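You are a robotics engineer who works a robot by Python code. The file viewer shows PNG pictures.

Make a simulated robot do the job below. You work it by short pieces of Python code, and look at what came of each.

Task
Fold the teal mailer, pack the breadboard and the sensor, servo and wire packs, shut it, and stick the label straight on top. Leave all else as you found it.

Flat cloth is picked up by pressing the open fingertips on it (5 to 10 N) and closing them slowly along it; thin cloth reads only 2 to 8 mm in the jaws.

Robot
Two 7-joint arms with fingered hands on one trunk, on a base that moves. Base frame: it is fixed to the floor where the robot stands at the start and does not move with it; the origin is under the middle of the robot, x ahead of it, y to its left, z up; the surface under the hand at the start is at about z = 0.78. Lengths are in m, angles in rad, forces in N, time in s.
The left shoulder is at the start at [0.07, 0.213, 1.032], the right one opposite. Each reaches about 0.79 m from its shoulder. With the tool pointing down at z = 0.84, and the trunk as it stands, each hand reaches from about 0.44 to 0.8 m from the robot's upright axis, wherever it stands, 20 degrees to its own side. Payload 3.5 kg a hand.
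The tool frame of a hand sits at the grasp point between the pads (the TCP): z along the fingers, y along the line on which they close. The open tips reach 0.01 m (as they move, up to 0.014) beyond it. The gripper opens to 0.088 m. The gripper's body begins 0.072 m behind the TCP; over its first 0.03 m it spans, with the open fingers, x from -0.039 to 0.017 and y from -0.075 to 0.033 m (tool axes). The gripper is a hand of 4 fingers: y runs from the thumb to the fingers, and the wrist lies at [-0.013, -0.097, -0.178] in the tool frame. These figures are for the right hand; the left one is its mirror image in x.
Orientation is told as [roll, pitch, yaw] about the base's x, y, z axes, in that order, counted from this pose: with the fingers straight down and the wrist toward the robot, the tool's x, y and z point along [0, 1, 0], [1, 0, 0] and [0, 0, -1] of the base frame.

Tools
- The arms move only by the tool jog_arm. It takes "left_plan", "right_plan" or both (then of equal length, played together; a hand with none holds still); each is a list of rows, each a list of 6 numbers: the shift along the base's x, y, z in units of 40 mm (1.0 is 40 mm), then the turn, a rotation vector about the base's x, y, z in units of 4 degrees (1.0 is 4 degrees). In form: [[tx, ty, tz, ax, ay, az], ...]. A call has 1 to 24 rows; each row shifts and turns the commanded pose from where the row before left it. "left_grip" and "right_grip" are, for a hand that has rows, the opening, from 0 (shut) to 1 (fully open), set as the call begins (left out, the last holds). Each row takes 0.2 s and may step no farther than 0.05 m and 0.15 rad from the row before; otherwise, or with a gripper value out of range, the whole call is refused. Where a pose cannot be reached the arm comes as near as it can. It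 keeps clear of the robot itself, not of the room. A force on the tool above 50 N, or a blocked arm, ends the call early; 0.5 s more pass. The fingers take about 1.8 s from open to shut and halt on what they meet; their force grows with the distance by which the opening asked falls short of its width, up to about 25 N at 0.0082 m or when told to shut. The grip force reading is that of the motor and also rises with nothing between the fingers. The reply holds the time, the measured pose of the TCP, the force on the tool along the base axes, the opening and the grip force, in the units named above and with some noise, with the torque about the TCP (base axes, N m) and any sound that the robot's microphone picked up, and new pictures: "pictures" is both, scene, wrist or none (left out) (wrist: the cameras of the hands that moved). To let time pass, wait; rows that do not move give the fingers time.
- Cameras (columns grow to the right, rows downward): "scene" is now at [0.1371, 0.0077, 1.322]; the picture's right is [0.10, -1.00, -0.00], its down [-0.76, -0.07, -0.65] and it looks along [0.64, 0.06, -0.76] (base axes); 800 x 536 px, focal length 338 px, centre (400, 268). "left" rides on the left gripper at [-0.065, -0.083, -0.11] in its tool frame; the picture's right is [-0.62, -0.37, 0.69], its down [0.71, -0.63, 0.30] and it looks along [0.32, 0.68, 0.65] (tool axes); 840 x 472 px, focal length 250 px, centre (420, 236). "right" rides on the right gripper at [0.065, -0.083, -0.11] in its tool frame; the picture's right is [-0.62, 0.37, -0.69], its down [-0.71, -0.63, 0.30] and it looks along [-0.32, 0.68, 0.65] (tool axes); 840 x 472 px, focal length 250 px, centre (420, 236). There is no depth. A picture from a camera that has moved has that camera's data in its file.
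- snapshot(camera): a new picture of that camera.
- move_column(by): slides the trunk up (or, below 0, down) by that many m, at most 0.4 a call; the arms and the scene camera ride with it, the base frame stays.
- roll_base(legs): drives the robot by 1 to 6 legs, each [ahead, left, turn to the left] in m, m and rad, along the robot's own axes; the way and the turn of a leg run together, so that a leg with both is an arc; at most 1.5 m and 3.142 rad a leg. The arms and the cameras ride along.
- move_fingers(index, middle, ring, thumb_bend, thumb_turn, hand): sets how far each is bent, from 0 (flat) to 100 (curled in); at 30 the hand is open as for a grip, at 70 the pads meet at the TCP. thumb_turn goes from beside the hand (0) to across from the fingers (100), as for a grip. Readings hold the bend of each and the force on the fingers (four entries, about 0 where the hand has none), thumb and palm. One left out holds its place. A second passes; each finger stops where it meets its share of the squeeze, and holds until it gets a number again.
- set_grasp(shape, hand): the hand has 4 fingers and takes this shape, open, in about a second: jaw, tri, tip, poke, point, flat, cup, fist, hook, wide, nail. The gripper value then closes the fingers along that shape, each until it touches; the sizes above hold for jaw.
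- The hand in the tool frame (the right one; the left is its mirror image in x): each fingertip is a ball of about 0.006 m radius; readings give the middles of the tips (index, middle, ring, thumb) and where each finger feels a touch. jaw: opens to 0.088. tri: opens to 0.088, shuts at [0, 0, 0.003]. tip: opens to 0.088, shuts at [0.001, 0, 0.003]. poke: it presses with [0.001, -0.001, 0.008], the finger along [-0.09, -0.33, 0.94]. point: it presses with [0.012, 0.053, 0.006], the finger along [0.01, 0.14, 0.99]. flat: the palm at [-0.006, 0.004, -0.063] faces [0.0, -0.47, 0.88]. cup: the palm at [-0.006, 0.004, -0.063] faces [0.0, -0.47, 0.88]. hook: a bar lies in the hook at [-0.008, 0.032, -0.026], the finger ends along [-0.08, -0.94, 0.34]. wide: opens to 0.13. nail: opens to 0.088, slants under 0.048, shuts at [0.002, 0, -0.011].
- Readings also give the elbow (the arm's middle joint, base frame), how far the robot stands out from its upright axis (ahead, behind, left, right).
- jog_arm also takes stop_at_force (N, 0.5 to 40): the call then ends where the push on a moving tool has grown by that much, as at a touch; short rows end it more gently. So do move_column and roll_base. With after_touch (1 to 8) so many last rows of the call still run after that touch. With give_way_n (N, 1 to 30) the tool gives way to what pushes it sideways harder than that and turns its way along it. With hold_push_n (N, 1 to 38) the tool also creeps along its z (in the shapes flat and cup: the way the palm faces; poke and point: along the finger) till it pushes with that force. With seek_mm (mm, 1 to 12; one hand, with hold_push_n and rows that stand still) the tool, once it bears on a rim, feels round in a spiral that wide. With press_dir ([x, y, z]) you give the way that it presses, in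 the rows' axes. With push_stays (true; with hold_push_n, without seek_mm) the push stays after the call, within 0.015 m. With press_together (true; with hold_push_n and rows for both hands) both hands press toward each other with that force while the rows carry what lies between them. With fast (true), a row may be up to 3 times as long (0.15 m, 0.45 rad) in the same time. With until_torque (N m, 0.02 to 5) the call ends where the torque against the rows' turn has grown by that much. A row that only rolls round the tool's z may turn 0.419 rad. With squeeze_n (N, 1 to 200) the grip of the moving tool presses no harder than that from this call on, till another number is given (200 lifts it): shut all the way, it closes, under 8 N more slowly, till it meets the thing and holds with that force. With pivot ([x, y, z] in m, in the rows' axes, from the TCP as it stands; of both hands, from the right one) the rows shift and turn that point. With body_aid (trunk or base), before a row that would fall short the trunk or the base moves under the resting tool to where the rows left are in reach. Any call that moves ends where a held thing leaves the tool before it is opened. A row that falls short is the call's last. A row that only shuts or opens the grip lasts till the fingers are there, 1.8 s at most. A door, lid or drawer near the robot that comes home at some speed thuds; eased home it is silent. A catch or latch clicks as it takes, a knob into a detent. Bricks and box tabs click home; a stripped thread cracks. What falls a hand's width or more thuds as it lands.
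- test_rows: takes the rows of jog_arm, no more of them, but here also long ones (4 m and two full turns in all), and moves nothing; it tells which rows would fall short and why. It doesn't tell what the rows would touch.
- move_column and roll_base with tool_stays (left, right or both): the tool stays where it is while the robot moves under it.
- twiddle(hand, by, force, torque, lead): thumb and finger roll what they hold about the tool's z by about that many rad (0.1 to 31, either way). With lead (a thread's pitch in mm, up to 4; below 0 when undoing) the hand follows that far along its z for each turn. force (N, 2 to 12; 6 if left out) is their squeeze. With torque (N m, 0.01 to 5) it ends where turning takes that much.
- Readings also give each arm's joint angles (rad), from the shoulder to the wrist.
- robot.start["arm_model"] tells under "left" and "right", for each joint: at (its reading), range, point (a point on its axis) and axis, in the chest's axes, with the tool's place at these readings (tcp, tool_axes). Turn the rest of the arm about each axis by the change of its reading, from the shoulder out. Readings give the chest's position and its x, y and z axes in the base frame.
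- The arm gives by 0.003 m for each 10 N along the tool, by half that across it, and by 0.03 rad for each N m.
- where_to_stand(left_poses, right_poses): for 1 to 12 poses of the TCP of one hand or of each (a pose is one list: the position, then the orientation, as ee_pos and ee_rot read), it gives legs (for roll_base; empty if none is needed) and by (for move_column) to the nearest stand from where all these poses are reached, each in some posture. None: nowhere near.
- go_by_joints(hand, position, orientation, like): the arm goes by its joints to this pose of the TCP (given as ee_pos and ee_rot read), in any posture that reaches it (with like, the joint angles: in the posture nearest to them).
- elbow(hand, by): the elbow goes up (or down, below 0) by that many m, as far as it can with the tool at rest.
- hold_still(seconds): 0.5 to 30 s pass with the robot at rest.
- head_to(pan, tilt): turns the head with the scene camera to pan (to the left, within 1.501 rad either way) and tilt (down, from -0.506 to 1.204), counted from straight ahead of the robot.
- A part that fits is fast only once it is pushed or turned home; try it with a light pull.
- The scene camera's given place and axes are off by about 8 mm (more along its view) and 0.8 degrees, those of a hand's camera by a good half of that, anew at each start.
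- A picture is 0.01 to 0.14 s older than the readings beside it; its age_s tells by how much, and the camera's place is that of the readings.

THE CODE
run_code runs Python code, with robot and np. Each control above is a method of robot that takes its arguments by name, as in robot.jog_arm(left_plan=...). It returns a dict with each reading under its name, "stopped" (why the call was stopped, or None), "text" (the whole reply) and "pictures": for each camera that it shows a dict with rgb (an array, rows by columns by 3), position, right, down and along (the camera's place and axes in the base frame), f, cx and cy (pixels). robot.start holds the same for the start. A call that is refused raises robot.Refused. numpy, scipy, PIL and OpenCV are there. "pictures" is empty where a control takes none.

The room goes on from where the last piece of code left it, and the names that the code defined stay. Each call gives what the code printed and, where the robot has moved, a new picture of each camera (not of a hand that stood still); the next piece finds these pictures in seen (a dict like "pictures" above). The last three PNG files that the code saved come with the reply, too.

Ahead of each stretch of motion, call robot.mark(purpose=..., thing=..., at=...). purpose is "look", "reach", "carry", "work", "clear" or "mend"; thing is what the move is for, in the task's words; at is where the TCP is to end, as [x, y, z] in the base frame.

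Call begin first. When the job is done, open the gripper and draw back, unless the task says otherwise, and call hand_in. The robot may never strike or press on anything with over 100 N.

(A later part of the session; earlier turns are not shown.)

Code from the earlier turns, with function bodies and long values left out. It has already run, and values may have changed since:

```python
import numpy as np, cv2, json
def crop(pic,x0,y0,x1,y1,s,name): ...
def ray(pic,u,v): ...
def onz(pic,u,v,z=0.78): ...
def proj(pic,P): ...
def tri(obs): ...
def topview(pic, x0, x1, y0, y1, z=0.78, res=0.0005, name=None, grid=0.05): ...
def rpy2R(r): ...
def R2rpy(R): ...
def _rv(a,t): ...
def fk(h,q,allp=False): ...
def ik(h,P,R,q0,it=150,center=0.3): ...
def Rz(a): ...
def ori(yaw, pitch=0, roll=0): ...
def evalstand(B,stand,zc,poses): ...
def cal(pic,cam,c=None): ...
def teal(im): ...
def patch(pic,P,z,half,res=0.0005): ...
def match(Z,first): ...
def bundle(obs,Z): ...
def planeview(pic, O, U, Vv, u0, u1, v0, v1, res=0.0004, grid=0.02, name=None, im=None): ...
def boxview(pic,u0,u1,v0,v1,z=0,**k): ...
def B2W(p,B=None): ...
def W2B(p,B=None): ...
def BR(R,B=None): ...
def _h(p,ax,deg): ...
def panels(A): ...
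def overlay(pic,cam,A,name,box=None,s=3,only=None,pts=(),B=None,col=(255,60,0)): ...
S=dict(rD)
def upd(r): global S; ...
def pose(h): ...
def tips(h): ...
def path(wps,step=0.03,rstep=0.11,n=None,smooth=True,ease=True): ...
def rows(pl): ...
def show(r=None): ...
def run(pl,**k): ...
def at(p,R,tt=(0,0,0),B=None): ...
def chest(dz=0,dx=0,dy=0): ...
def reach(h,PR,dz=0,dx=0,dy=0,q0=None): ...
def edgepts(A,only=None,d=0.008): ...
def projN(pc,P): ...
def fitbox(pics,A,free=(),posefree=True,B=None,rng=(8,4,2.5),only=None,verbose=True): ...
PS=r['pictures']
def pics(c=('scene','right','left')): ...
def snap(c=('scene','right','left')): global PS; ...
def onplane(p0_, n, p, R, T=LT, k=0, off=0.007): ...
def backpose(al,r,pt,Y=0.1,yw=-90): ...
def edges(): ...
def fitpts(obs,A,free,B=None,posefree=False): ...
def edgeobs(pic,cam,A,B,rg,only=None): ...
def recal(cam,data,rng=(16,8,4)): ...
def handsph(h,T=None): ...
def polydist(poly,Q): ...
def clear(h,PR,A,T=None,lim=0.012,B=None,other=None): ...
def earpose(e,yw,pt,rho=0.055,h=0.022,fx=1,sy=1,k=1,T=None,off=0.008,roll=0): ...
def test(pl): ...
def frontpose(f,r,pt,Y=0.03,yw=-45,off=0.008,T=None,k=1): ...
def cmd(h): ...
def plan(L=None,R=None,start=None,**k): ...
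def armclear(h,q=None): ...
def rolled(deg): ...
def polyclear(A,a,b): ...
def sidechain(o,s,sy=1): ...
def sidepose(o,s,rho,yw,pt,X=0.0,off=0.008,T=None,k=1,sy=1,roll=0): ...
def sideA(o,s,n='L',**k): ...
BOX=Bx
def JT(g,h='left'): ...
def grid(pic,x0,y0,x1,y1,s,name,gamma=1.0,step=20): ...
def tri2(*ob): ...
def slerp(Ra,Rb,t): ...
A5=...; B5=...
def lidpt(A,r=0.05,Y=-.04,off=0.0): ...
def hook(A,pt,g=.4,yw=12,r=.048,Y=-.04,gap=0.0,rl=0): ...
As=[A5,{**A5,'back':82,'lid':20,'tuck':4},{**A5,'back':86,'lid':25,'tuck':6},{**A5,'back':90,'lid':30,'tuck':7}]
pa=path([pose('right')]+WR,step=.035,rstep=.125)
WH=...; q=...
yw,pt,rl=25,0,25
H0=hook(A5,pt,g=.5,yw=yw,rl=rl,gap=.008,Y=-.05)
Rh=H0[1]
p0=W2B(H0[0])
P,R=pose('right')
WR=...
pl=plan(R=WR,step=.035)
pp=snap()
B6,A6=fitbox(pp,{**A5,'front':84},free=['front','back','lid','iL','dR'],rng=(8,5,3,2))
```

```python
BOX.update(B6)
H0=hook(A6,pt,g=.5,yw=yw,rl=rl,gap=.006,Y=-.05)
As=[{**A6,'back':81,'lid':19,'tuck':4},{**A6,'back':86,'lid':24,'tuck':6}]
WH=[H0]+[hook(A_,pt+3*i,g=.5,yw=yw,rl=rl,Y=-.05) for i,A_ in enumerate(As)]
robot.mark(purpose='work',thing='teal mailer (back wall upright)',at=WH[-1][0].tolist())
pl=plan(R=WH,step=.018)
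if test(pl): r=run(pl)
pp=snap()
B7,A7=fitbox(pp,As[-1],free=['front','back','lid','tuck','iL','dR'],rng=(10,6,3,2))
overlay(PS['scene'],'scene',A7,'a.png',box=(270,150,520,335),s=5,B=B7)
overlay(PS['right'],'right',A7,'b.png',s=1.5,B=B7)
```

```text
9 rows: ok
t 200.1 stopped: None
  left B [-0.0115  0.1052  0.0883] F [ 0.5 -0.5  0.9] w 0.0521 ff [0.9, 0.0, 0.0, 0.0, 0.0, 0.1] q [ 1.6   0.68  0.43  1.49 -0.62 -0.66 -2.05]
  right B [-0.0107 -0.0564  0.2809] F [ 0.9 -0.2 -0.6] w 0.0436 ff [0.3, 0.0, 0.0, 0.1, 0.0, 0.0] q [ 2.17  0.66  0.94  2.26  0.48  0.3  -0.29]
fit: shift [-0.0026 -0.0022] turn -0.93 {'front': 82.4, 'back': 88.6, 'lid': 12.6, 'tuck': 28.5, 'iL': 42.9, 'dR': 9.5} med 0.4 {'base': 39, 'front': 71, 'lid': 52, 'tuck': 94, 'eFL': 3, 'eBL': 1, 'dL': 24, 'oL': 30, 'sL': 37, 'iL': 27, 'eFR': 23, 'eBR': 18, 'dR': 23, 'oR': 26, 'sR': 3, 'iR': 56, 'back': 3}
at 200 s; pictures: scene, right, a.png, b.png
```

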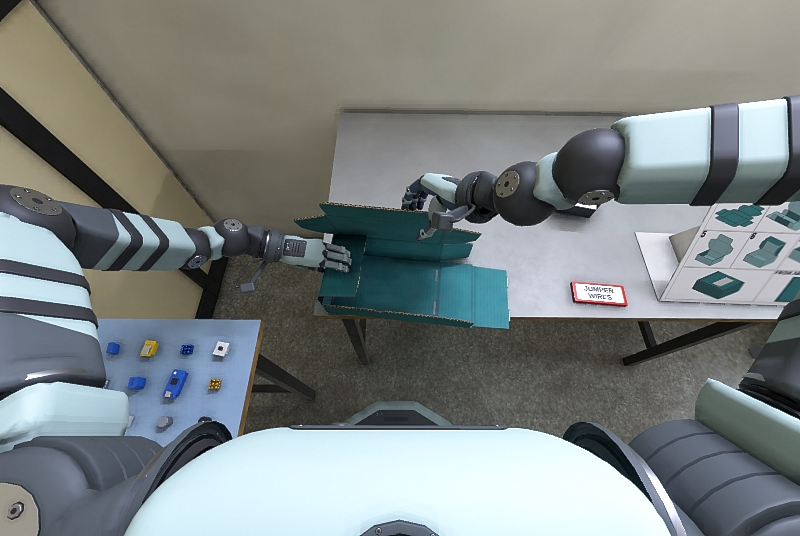

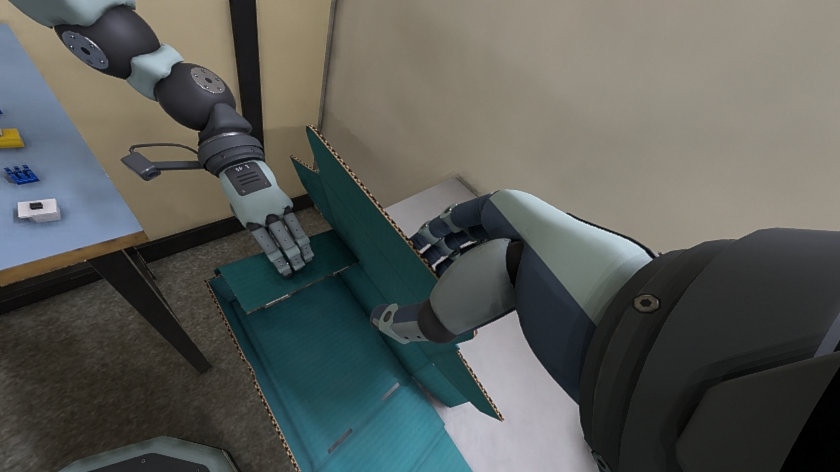

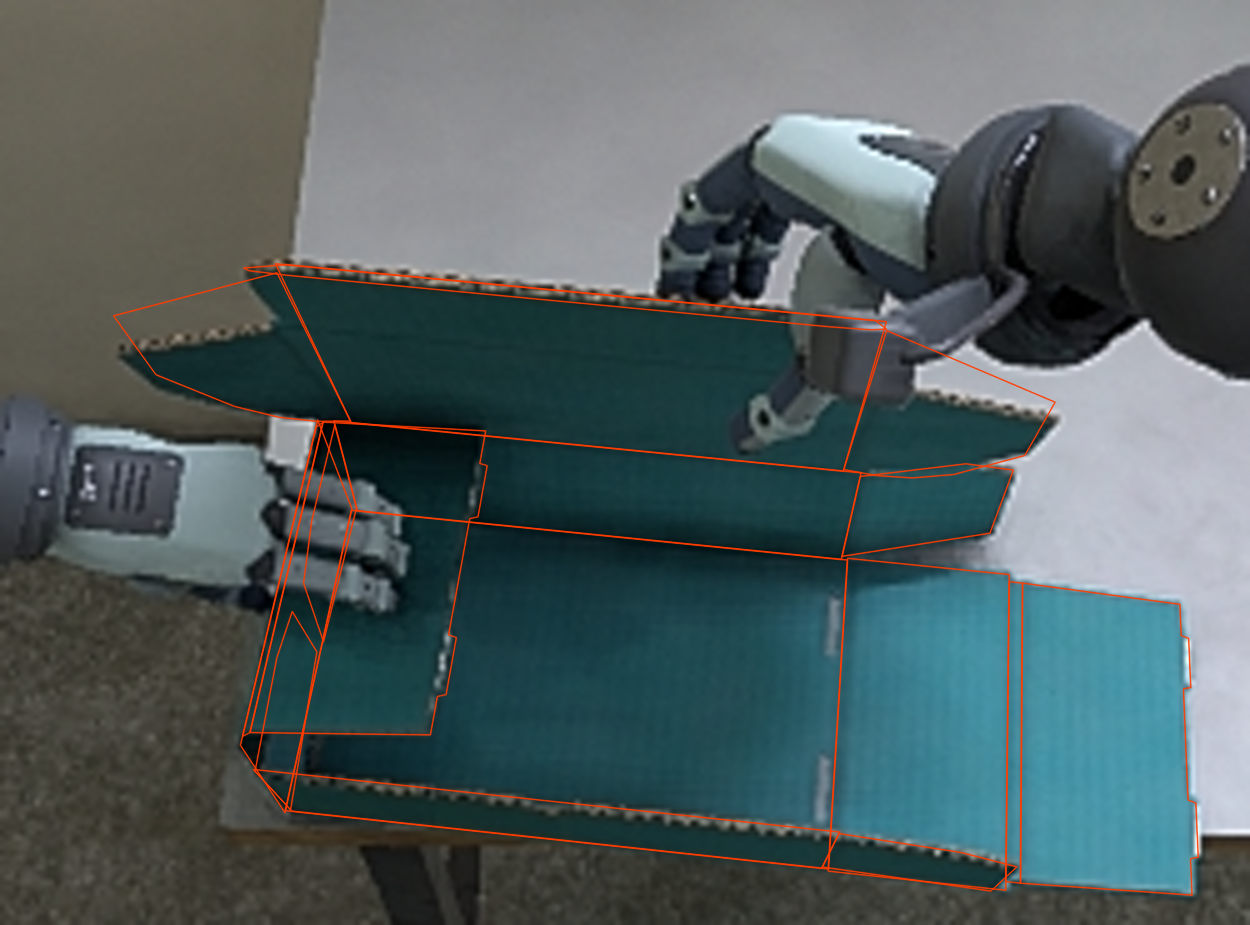

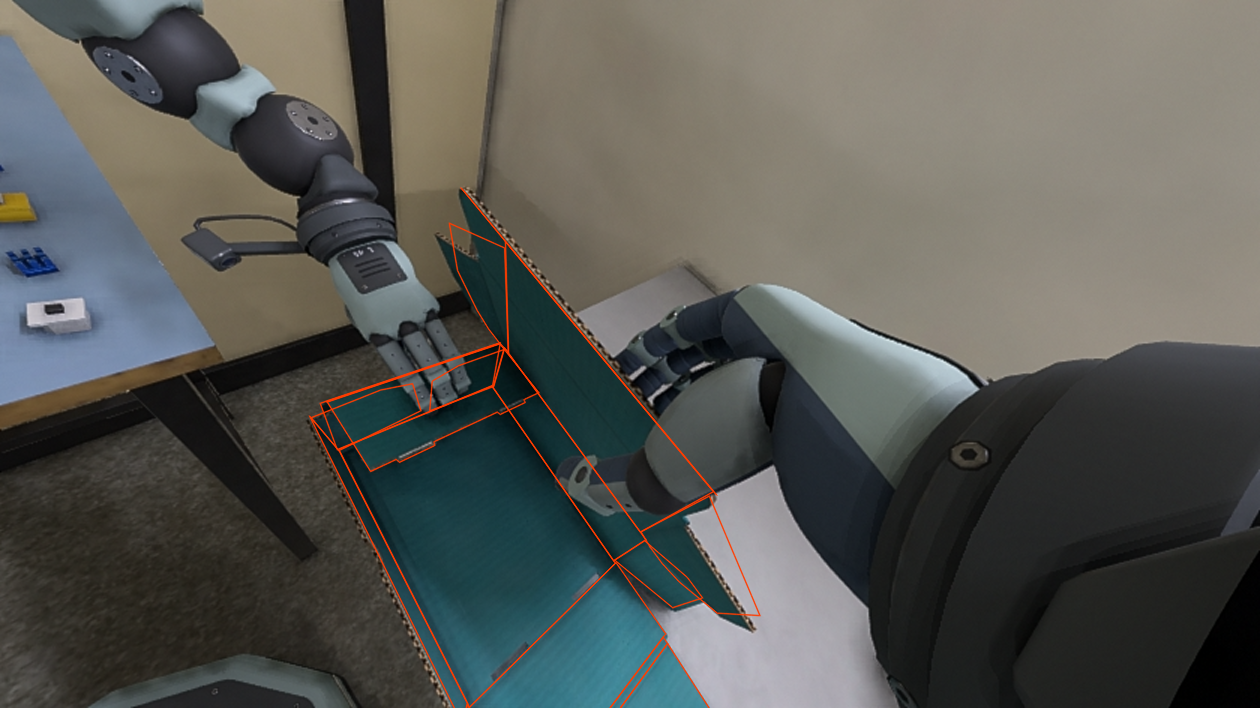

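```python
B7,A7=fitbox(pp,{**A7,'lid':21,'tuck':6,'dR':2,'dL':11},B=B7,free=['front','back','lid','tuck','iL','oL'],rng=(5,3,2))
BOX.update(B7)
print(W2B(tips('left')).round(4))
WA=[at([-.012,.1025,.066],ori(-90,16,12)),at([-.012,.1035,.046],ori(-90,5,12))]
for PR,g,s in [(WA[0],.58,115),(WA[1],.56,130)]:
    print(W2B(PR[0]+JT(g)@PR[1].T).round(3).tolist(),reach('left',PR)[0],clear('left',PR,{**A7,'oL':88,'sL':s/2,'iL':s/2,'eFL':90,'eBL':90},T=JT(g),other=pose('right')))
robot.mark(purpose='work',thing='teal mailer (left inner wall)',at=WA[-1][0].tolist())
r=run(plan(L=WA,step=.008),stop_at_force=12)
pp=snap()
print(W2B(tips('left')).round(4))
grid(PS['scene'],280,190,440,335,7,'a.png',0.6,10)
grid(PS['right'],180,170,420,380,5,'b.png',0.6)
```

```text
fit: shift [ 0.0002 -0.0005] turn -0.15 {'front': 82.2, 'back': 83.7, 'lid': 28.7, 'tuck': -1.0, 'iL': 43.3, 'oL': 86.6} med 0.38 {'base': 41, 'front': 70, 'back': 4, 'lid': 5, 'tuck': 60, 'eFL': 4, 'dL': 39, 'oL': 30, 'sL': 37, 'iL': 27, 'eFR': 23, 'eBR': 14, 'dR': 32, 'oR': 27, 'sR': 3, 'iR': 54, 'eBL': 1}
[[-0.0174  0.0769  0.0991]
 [-0.0037  0.078   0.1007]
 [ 0.01    0.0797  0.1065]
 [-0.008   0.1364  0.0718]]
[[-0.018, 0.072, 0.069], [-0.004, 0.07, 0.071], [0.009, 0.071, 0.077], [-0.009, 0.132, 0.053]] 0.91 tip0/iL:0 tip3/oL:1 tip1/iL:3 tip3/eFL:6 tip2/iL:8 tip3/sL:10 thb/oL:12
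[[-0.016, 0.073, 0.043], [-0.003, 0.072, 0.045], [0.011, 0.073, 0.051], [-0.01, 0.134, 0.039]] 0.88 tip1/iL:-6 tip0/iL:-4 tip2/iL:-1 thb/oL:3 thb/sL:3 tip3/oL:3 tip3/eFL:8
t 202.4 stopped: None
  left B [-0.0132  0.1036  0.0463] F [-0.4 -1.1  2.5] w 0.0523 ff [2.1, 0.0, 0.1, 0.1, 0.0, 0.0] q [ 1.74  0.48  0.3   1.65 -0.36 -0.27 -2.08]
  right B [-0.0071 -0.0543  0.2809] F [ 0.2 -0.7 -0.5] w 0.044 ff [0.0, 0.0, 0.0, 0.0, 0.0, 0.0] q [ 2.17  0.66  0.94  2.26  0.48  0.3  -0.29]
[[-0.0178  0.0701  0.0443]
 [-0.0042  0.0718  0.0472]
 [ 0.0095  0.072   0.0533]
 [-0.0115  0.1365  0.0414]]
at 202 s; pictures: scene, left, a.png, b.png
```

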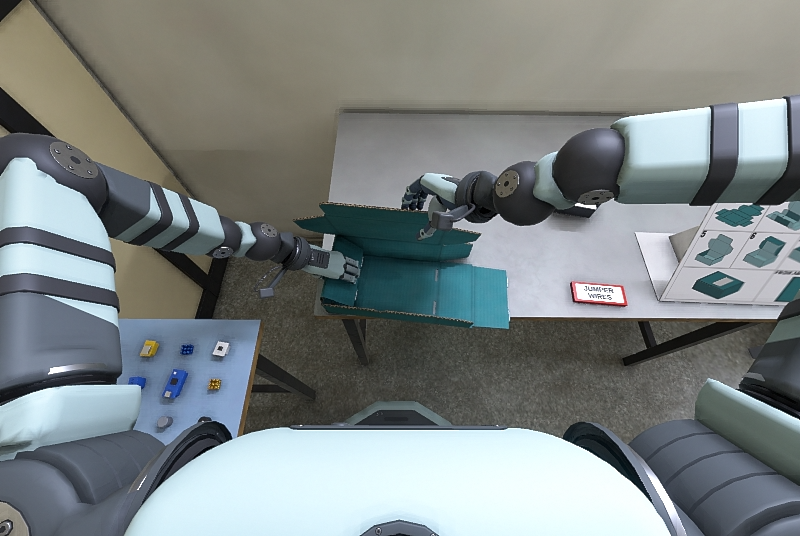

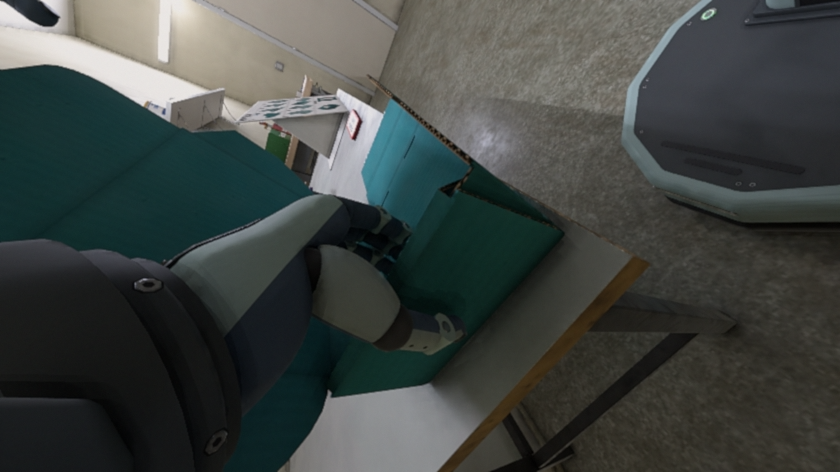

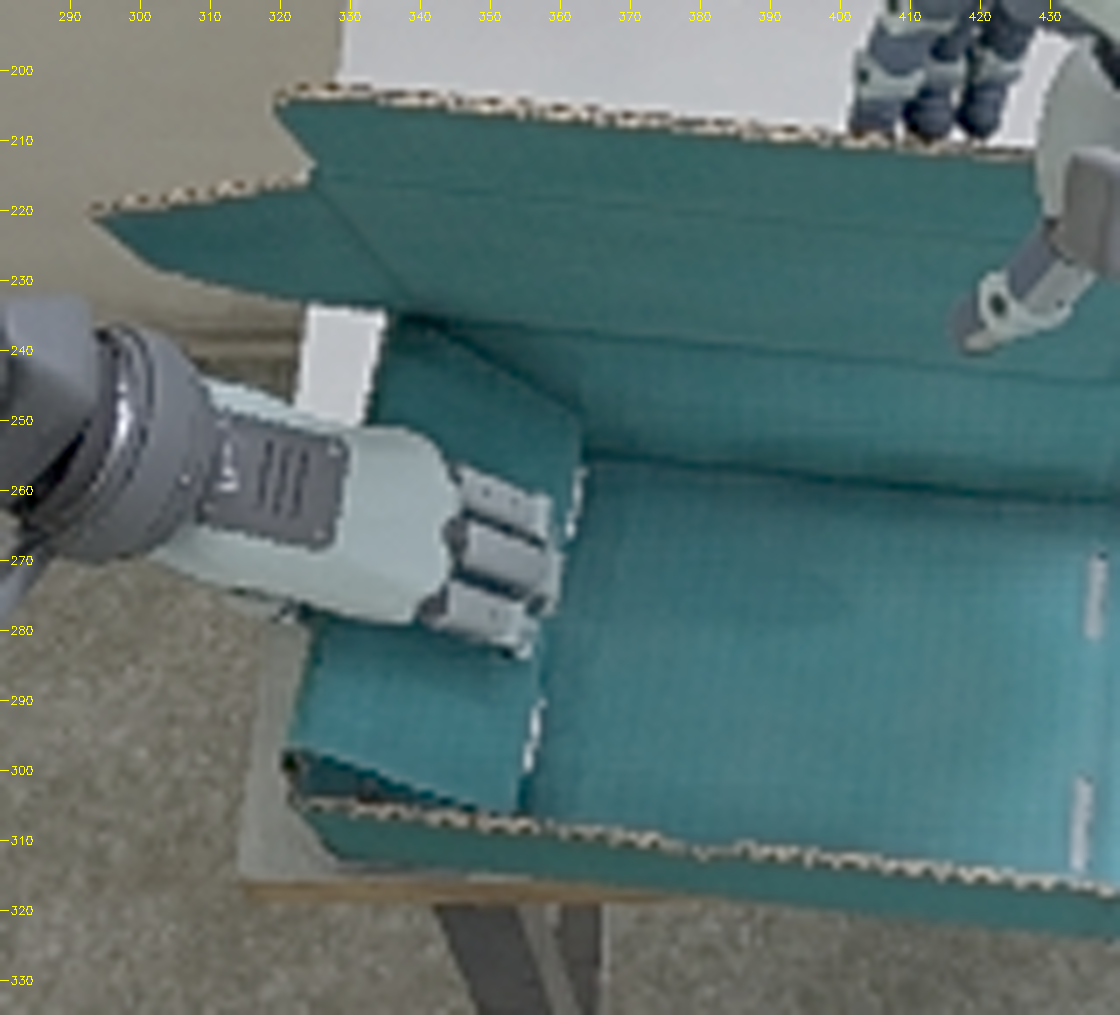

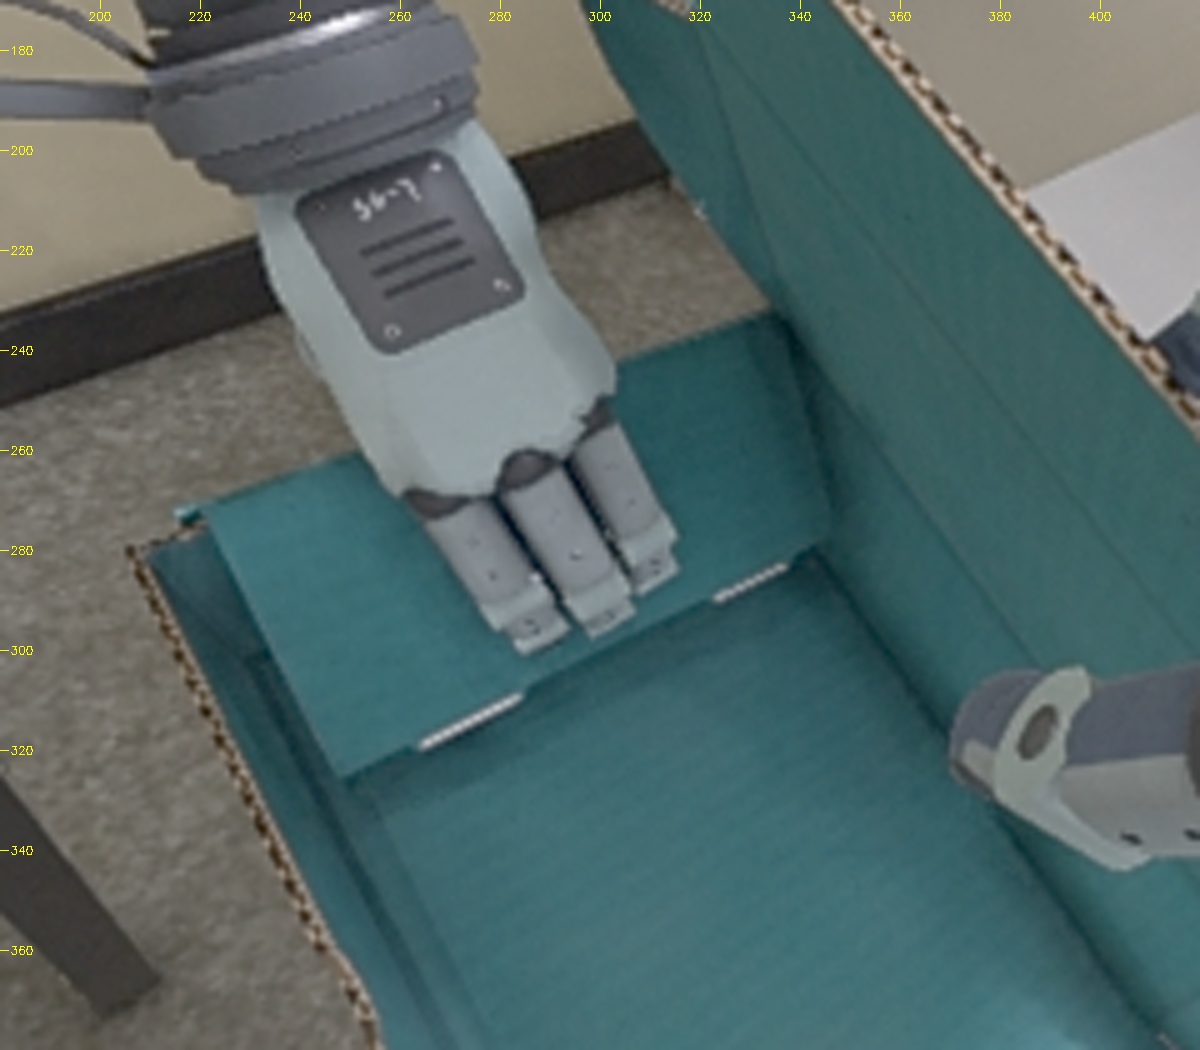

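```python
PB=at([-.012,.1195,.042],ori(-90,0,10))
robot.mark(purpose='work',thing='teal mailer (left inner wall, tabs into the slots)',at=PB[0].tolist())
pl=plan(L=[PB],n=4,ease=False,start={'left':pose('left')});pl['left_plan']+=[[0]*6]*3
r=run(pl,left_grip=0)
print(S['text'][:700]);print([k for k in S if k.startswith('s')])
pp=snap()
print(W2B(tips('left')).round(4))
grid(PS['scene'],280,190,440,335,7,'a.png',0.6,10)
grid(PS['right'],180,170,420,380,5,'b.png',0.6)
```

```text
t 204.3 stopped: None left_mean force: [0.01, -0.74, 2.1] right_mean force: [0.31, -0.07, 0.25]
  left B [-0.0119  0.1179  0.0403] F [-0.3  0.1  1.7] w 0.0406 ff [3.1, 1.4, 1.0, 0.1, 6.2, 0.1] q [ 1.76  0.44  0.28  1.64 -0.3  -0.27 -2.04]
  right B [-0.0069 -0.0541  0.2808] F [-0.7  0.7 -1. ] w 0.0436 ff [0.5, 0.0, 0.0, 0.0, 0.0, 0.0] q [ 2.17  0.66  0.94  2.26  0.48  0.3  -0.29]
time_s: 204.3
left_ee_pos: [0.5295, 0.4982, 0.8231]
left_ee_rot: [0.174, -0.001, -1.737]
left_contact_force: [-0.3, 0.2, 1.7]
left_mean force: [0.01, -0.74, 2.1]
left_moment: [-0.04, 0.02, -0.02]
left_width: 0.0406
left_finger_force: 10.0
left_shape: jaw
left_bend: [50.0, 50.0, 54.0, 54.0, 100.0]
left_finger forces: [3.1, 1.4, 1.0, 0.1, 6.2, 0.1]
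left_fingertips: [[-0.0053, 0.029, 0.0026], [0.0083, 0.0275, 0.0031], [0.0225, 0.0241, -0.0001], [0.0001, -0.0238, 0.0024]]
left_touch: [[-0.0059, 0.0253, 0.0051], [0.008, 0.0261, 0.0086], [0.0234, 0.0203, 0.0038], [-0.0002, -0.0177, 0.0016]]
left_joint angles: [1.761, 0.443, 0.276, 1.641, -0.304, -0.272, -2.04]
left_elbow: [0.4267, 0.6922, 1.2642]

['stopped', 'stands out', 'stops so far']
[[-0.0167  0.0889  0.0369]
 [-0.0032  0.0904  0.0387]
 [ 0.0102  0.0937  0.0443]
 [-0.0113  0.1417  0.0379]]
at 204 s; pictures: scene, left, a.png, b.png
```

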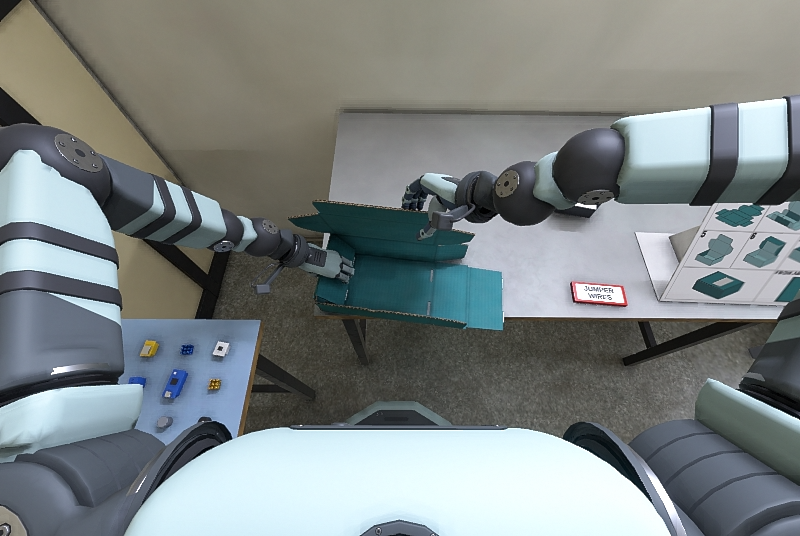

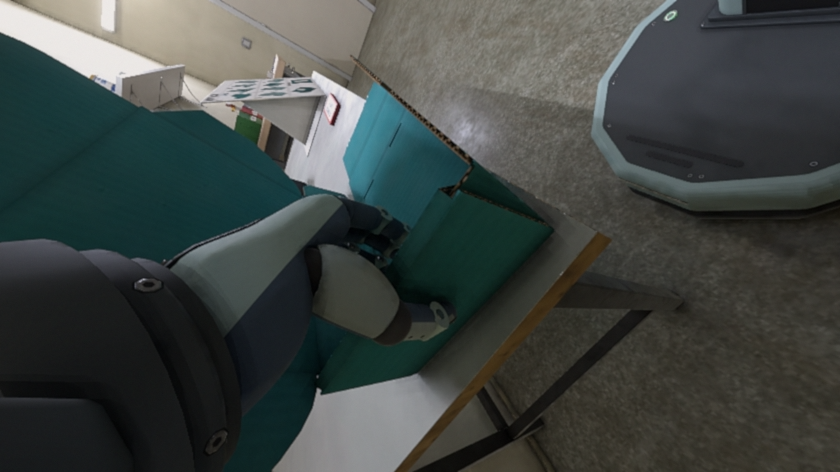

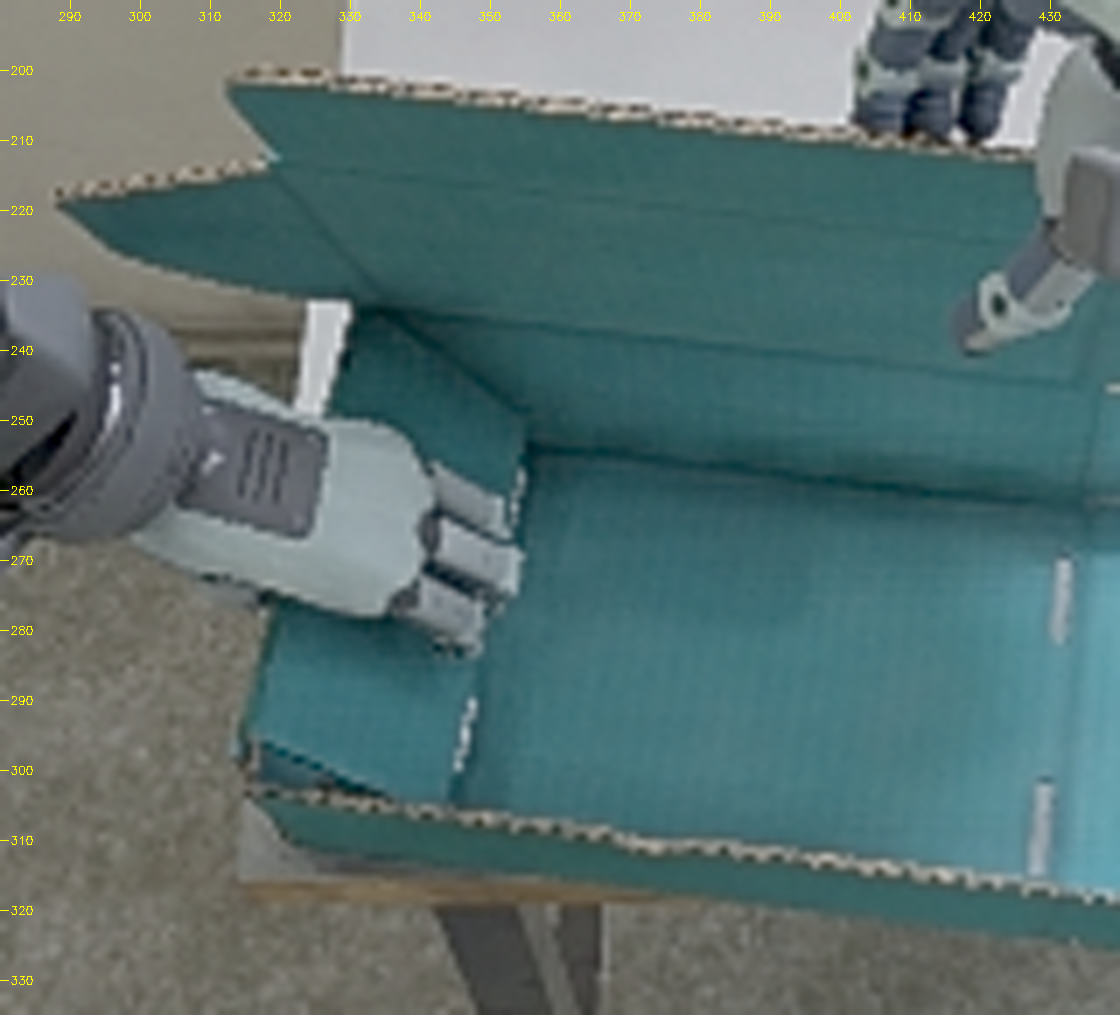

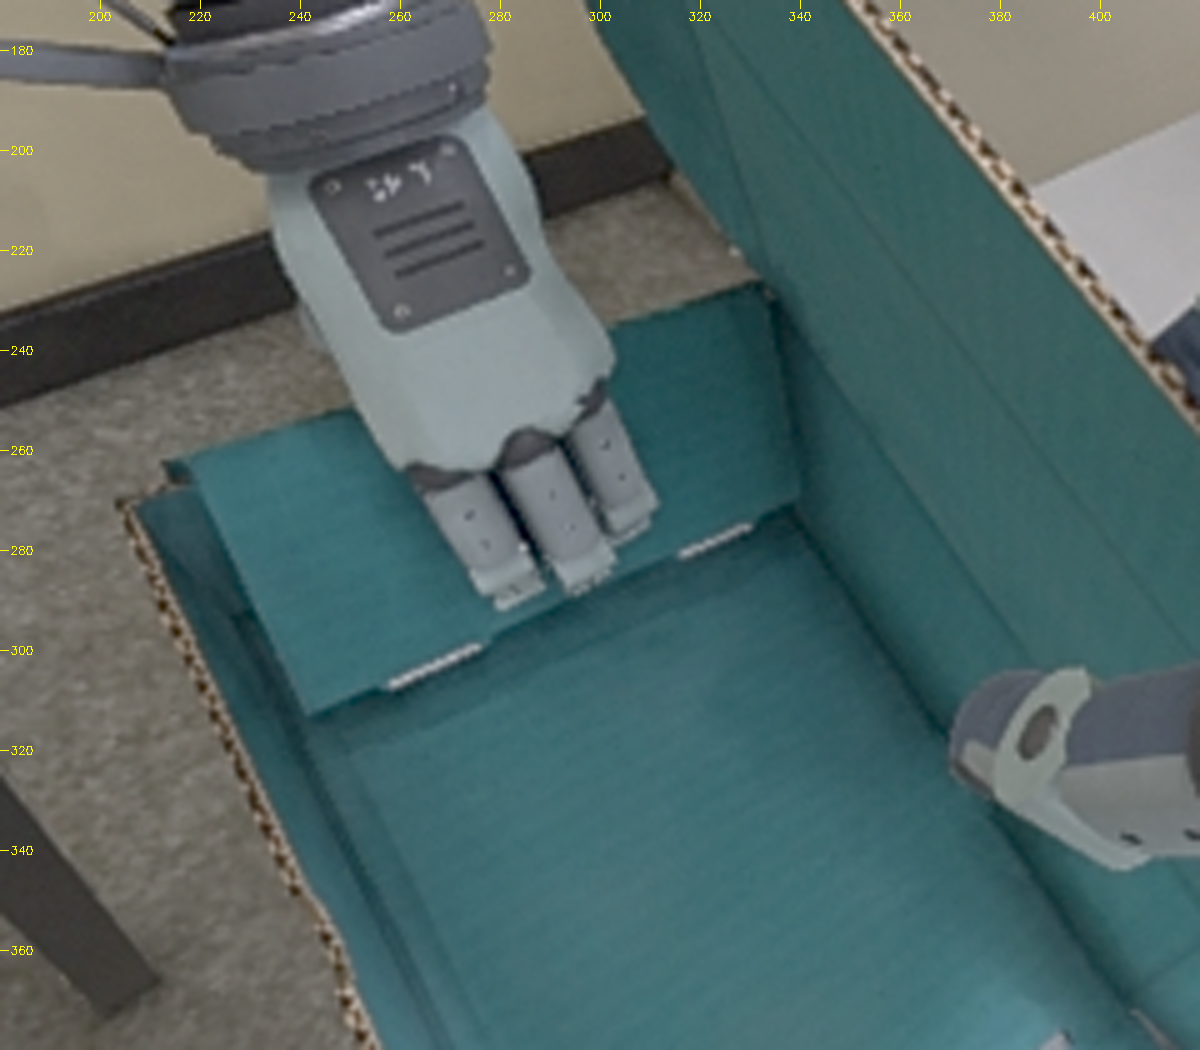

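```python
for i in range(2):
    r=upd(robot.hold_still(seconds=1.0));print(r['time_s'],r['left_width'],r['left_finger_force'],r['left_finger forces'],r['left_contact_force'],r['left_bend'],[ (k,r[k]) for k in r if 'sound' in k], r['stops so far'] if 'stops so far' in r else '')
print(r['text'][:300])
pp=snap()
print(W2B(tips('left')).round(4))
grid(PS['left'],400,100,600,300,5,'c.png',0.55)
grid(PS['right'],180,170,420,380,5,'b.png',0.6)
```

```text
205.3 0.0346 18.6 [6.9, 3.1, 1.8, 0.1, 13.7, 0.1] [0.7, 1.4, 3.0] [52.0, 52.0, 56.0, 57.0, 100.0] [] 1, the hardest at 52 N
206.3 0.0316 24.8 [10.3, 5.5, 2.7, 0.1, 21.5, 0.0] [0.3, 1.7, 3.4] [53.0, 53.0, 57.0, 57.0, 100.0] [] 1, the hardest at 52 N
time_s: 206.3
left_ee_pos: [0.5291, 0.4985, 0.8234]
left_ee_rot: [0.175, -0.003, -1.738]
left_contact_force: [0.3, 1.7, 3.4]
left_mean force: [0.12, 1.66, 2.95]
left_moment: [-0.18, -0.03, -0.08]
left_width: 0.0316
left_finger_force: 24.8
left_shape: jaw
left_bend: [53.0, 53.0, 57.0, 57.0, 100.0]
le
[[-0.0165  0.0927  0.0371]
 [-0.002   0.093   0.04  ]
 [ 0.0111  0.0962  0.045 ]
 [-0.0124  0.1373  0.0385]]
at 206 s; pictures: scene, left, c.png, b.png
```

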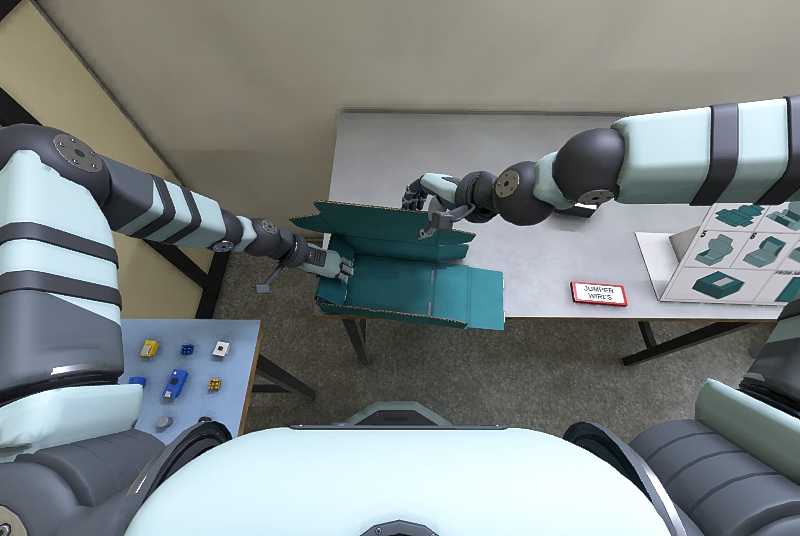

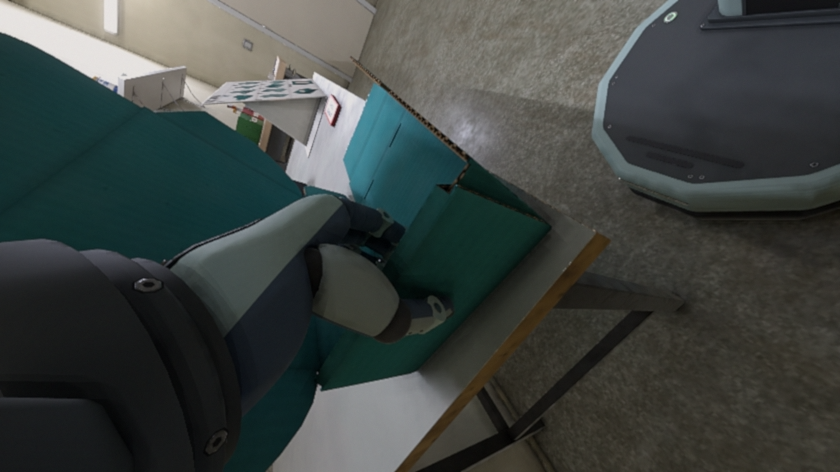

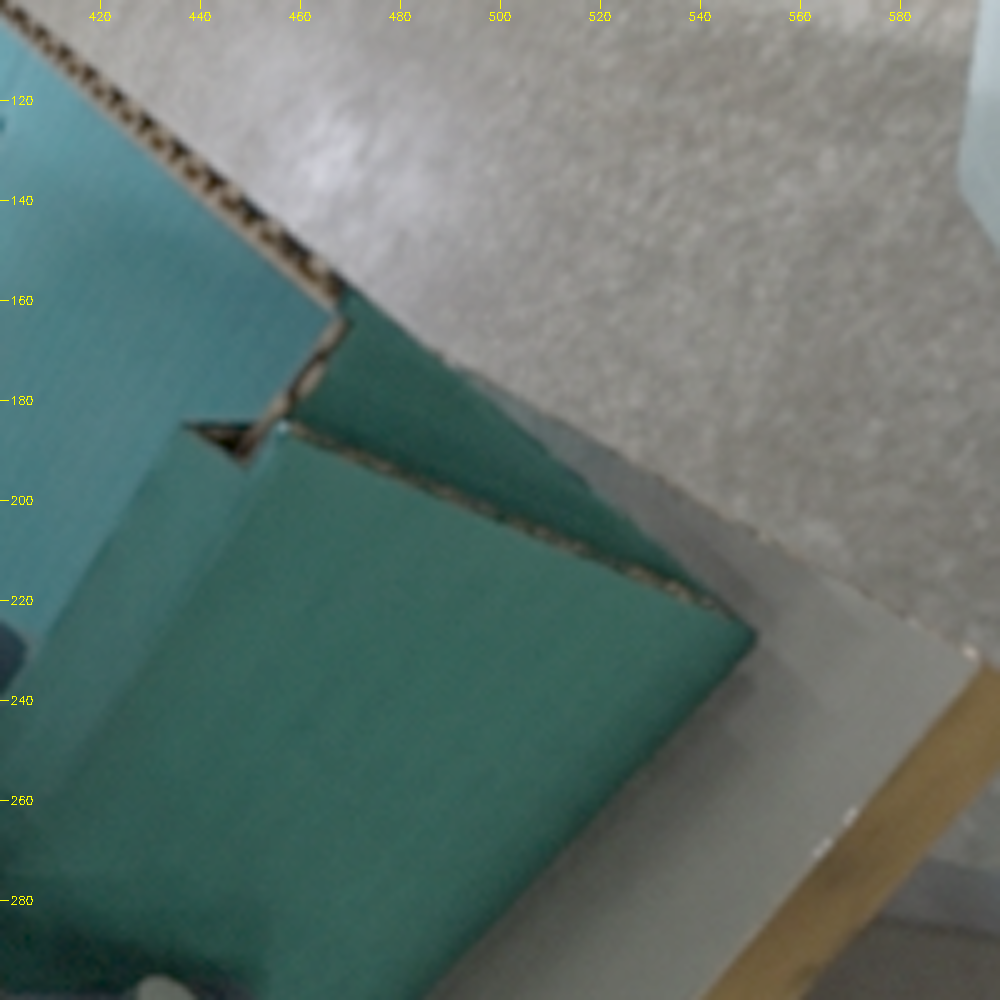

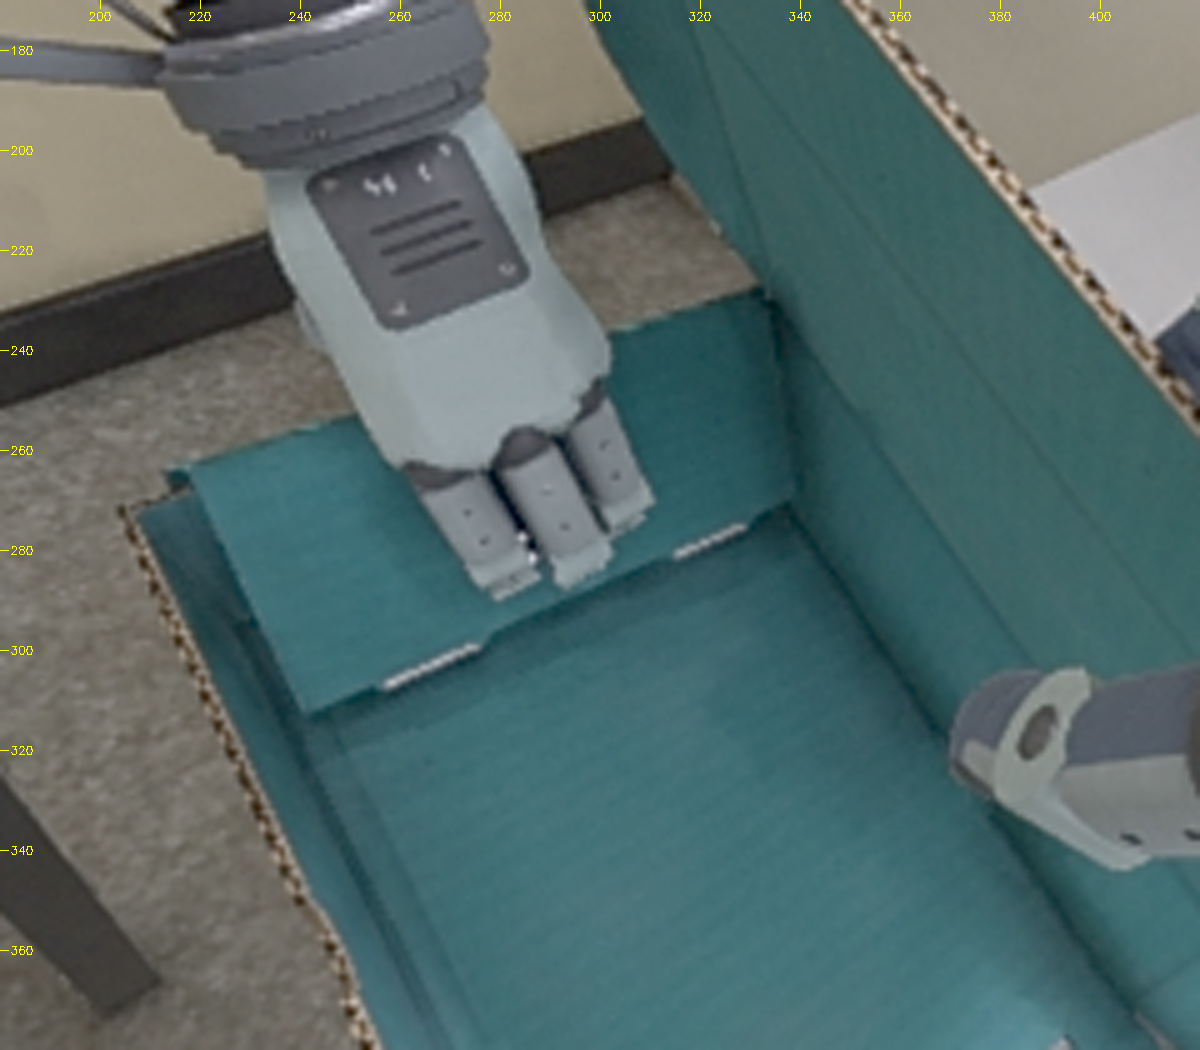

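```python
B8={'o':BOX['o']+Rz(BOX['th'])@[0,.012,0],'th':BOX['th']}
B8,A8=fitbox(pp,{**A7,'oL':89,'sL':70,'iL':70},B=B8,free=['front','back','lid','oL'],rng=(6,4,2.5),only=['base','front','back','lid','tuck','oL','eFR','eBR','oR','iR','dR','dL'])
pr,pl_,ps=cal(PS['right'],'right'),cal(PS['left'],'left'),cal(PS['scene'],'scene')
grid(PS['scene'],300,225,380,320,11,'a.png',0.55,10)
for n,ob in [('H2 front',[(pr,(217.5,263.5)),(pl_,(437,185.5))]),('outer top front',[(pr,(213.5,264)),(pl_,(457,185))]),('front top',[(pr,(205,272)),(pl_,(468,162))])]:
    P,e=tri2(*ob);print(n,W2B(P,B8).round(4),round(e,4))
obs=[('right','iL',(-.073,.2845),(241.6,312.8)),('right','iL',(.073,.2845),(338,270)),('right','iL',(-.076,.2085),(217.5,263.5)),('left','iL',(-.076,.2085),(437,185.5)),('left','oL',(-.08,.202),(457,185)),('left','oL',(-.08,.123),(551,227))]
_,A8=fitpts(obs,A8,['oL','sL','iL'],B=B8)
print(W2B(tips('left'),B8).round(4))
for n in ['eFL','eBL','sL','iL']: print(n,panels(A8)[0][n][:5].round(4).tolist())
overlay(PS['right'],'right',A8,'b.png',box=(180,170,420,380),s=5,B=B8,only=['oL','iL','sL','base','eFL','eBL','front','back'])
overlay(PS['left'],'left',A8,'c.png',box=(280,100,600,420),s=3.5,B=B8,only=['oL','iL','sL','eFL','eBL','front','back'])
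```

```text
fit: shift [-0.0001  0.0003] turn -0.97 {'front': 82.9, 'back': 83.5, 'lid': 28.7, 'oL': 92.4} med 0.48 {'base': 23, 'front': 61, 'back': 7, 'lid': 6, 'tuck': 53, 'dL': 34, 'oL': 45, 'eFR': 12, 'eBR': 13, 'dR': 45, 'oR': 21, 'iR': 76}
H2 front [-0.0764  0.1178  0.0812] 0.0006
outer top front [-0.0804  0.122   0.0763] 0.0001
front top [-0.0898  0.1166  0.0735] 0.001
{'oL': 89.1, 'sL': 71.1, 'iL': 72.9} [] [-0.1 -0.7  1.4 -0.9  0.9 -0.6  0.6  0.  -2.7  1.5  2.1  0.3]
[[-0.0178  0.0801  0.0371]
 [-0.0033  0.0806  0.04  ]
 [ 0.0098  0.0841  0.045 ]
 [-0.0144  0.1247  0.0385]]
eFL [[-0.0794, 0.12, 0.003], [-0.005, 0.1213, 0.0123], [-0.012, 0.1213, 0.0688], [-0.0383, 0.1209, 0.0776], [-0.0883, 0.12, 0.0744]]
eBL [[0.0793, 0.12, 0.003], [0.0048, 0.1213, 0.0115], [0.0113, 0.1213, 0.0681], [0.0375, 0.1209, 0.0772], [0.0875, 0.12, 0.0745]]
sL [[-0.076, 0.1243, 0.079], [-0.076, 0.1181, 0.0812], [0.076, 0.1181, 0.0812], [0.076, 0.1243, 0.079]]
iL [[-0.076, 0.1181, 0.0812], [-0.073, 0.0725, 0.0204], [-0.056, 0.0725, 0.0204], [-0.055, 0.0704, 0.0176], [-0.029, 0.0704, 0.0176]]
at 206 s; pictures: a.png, b.png, c.png
```

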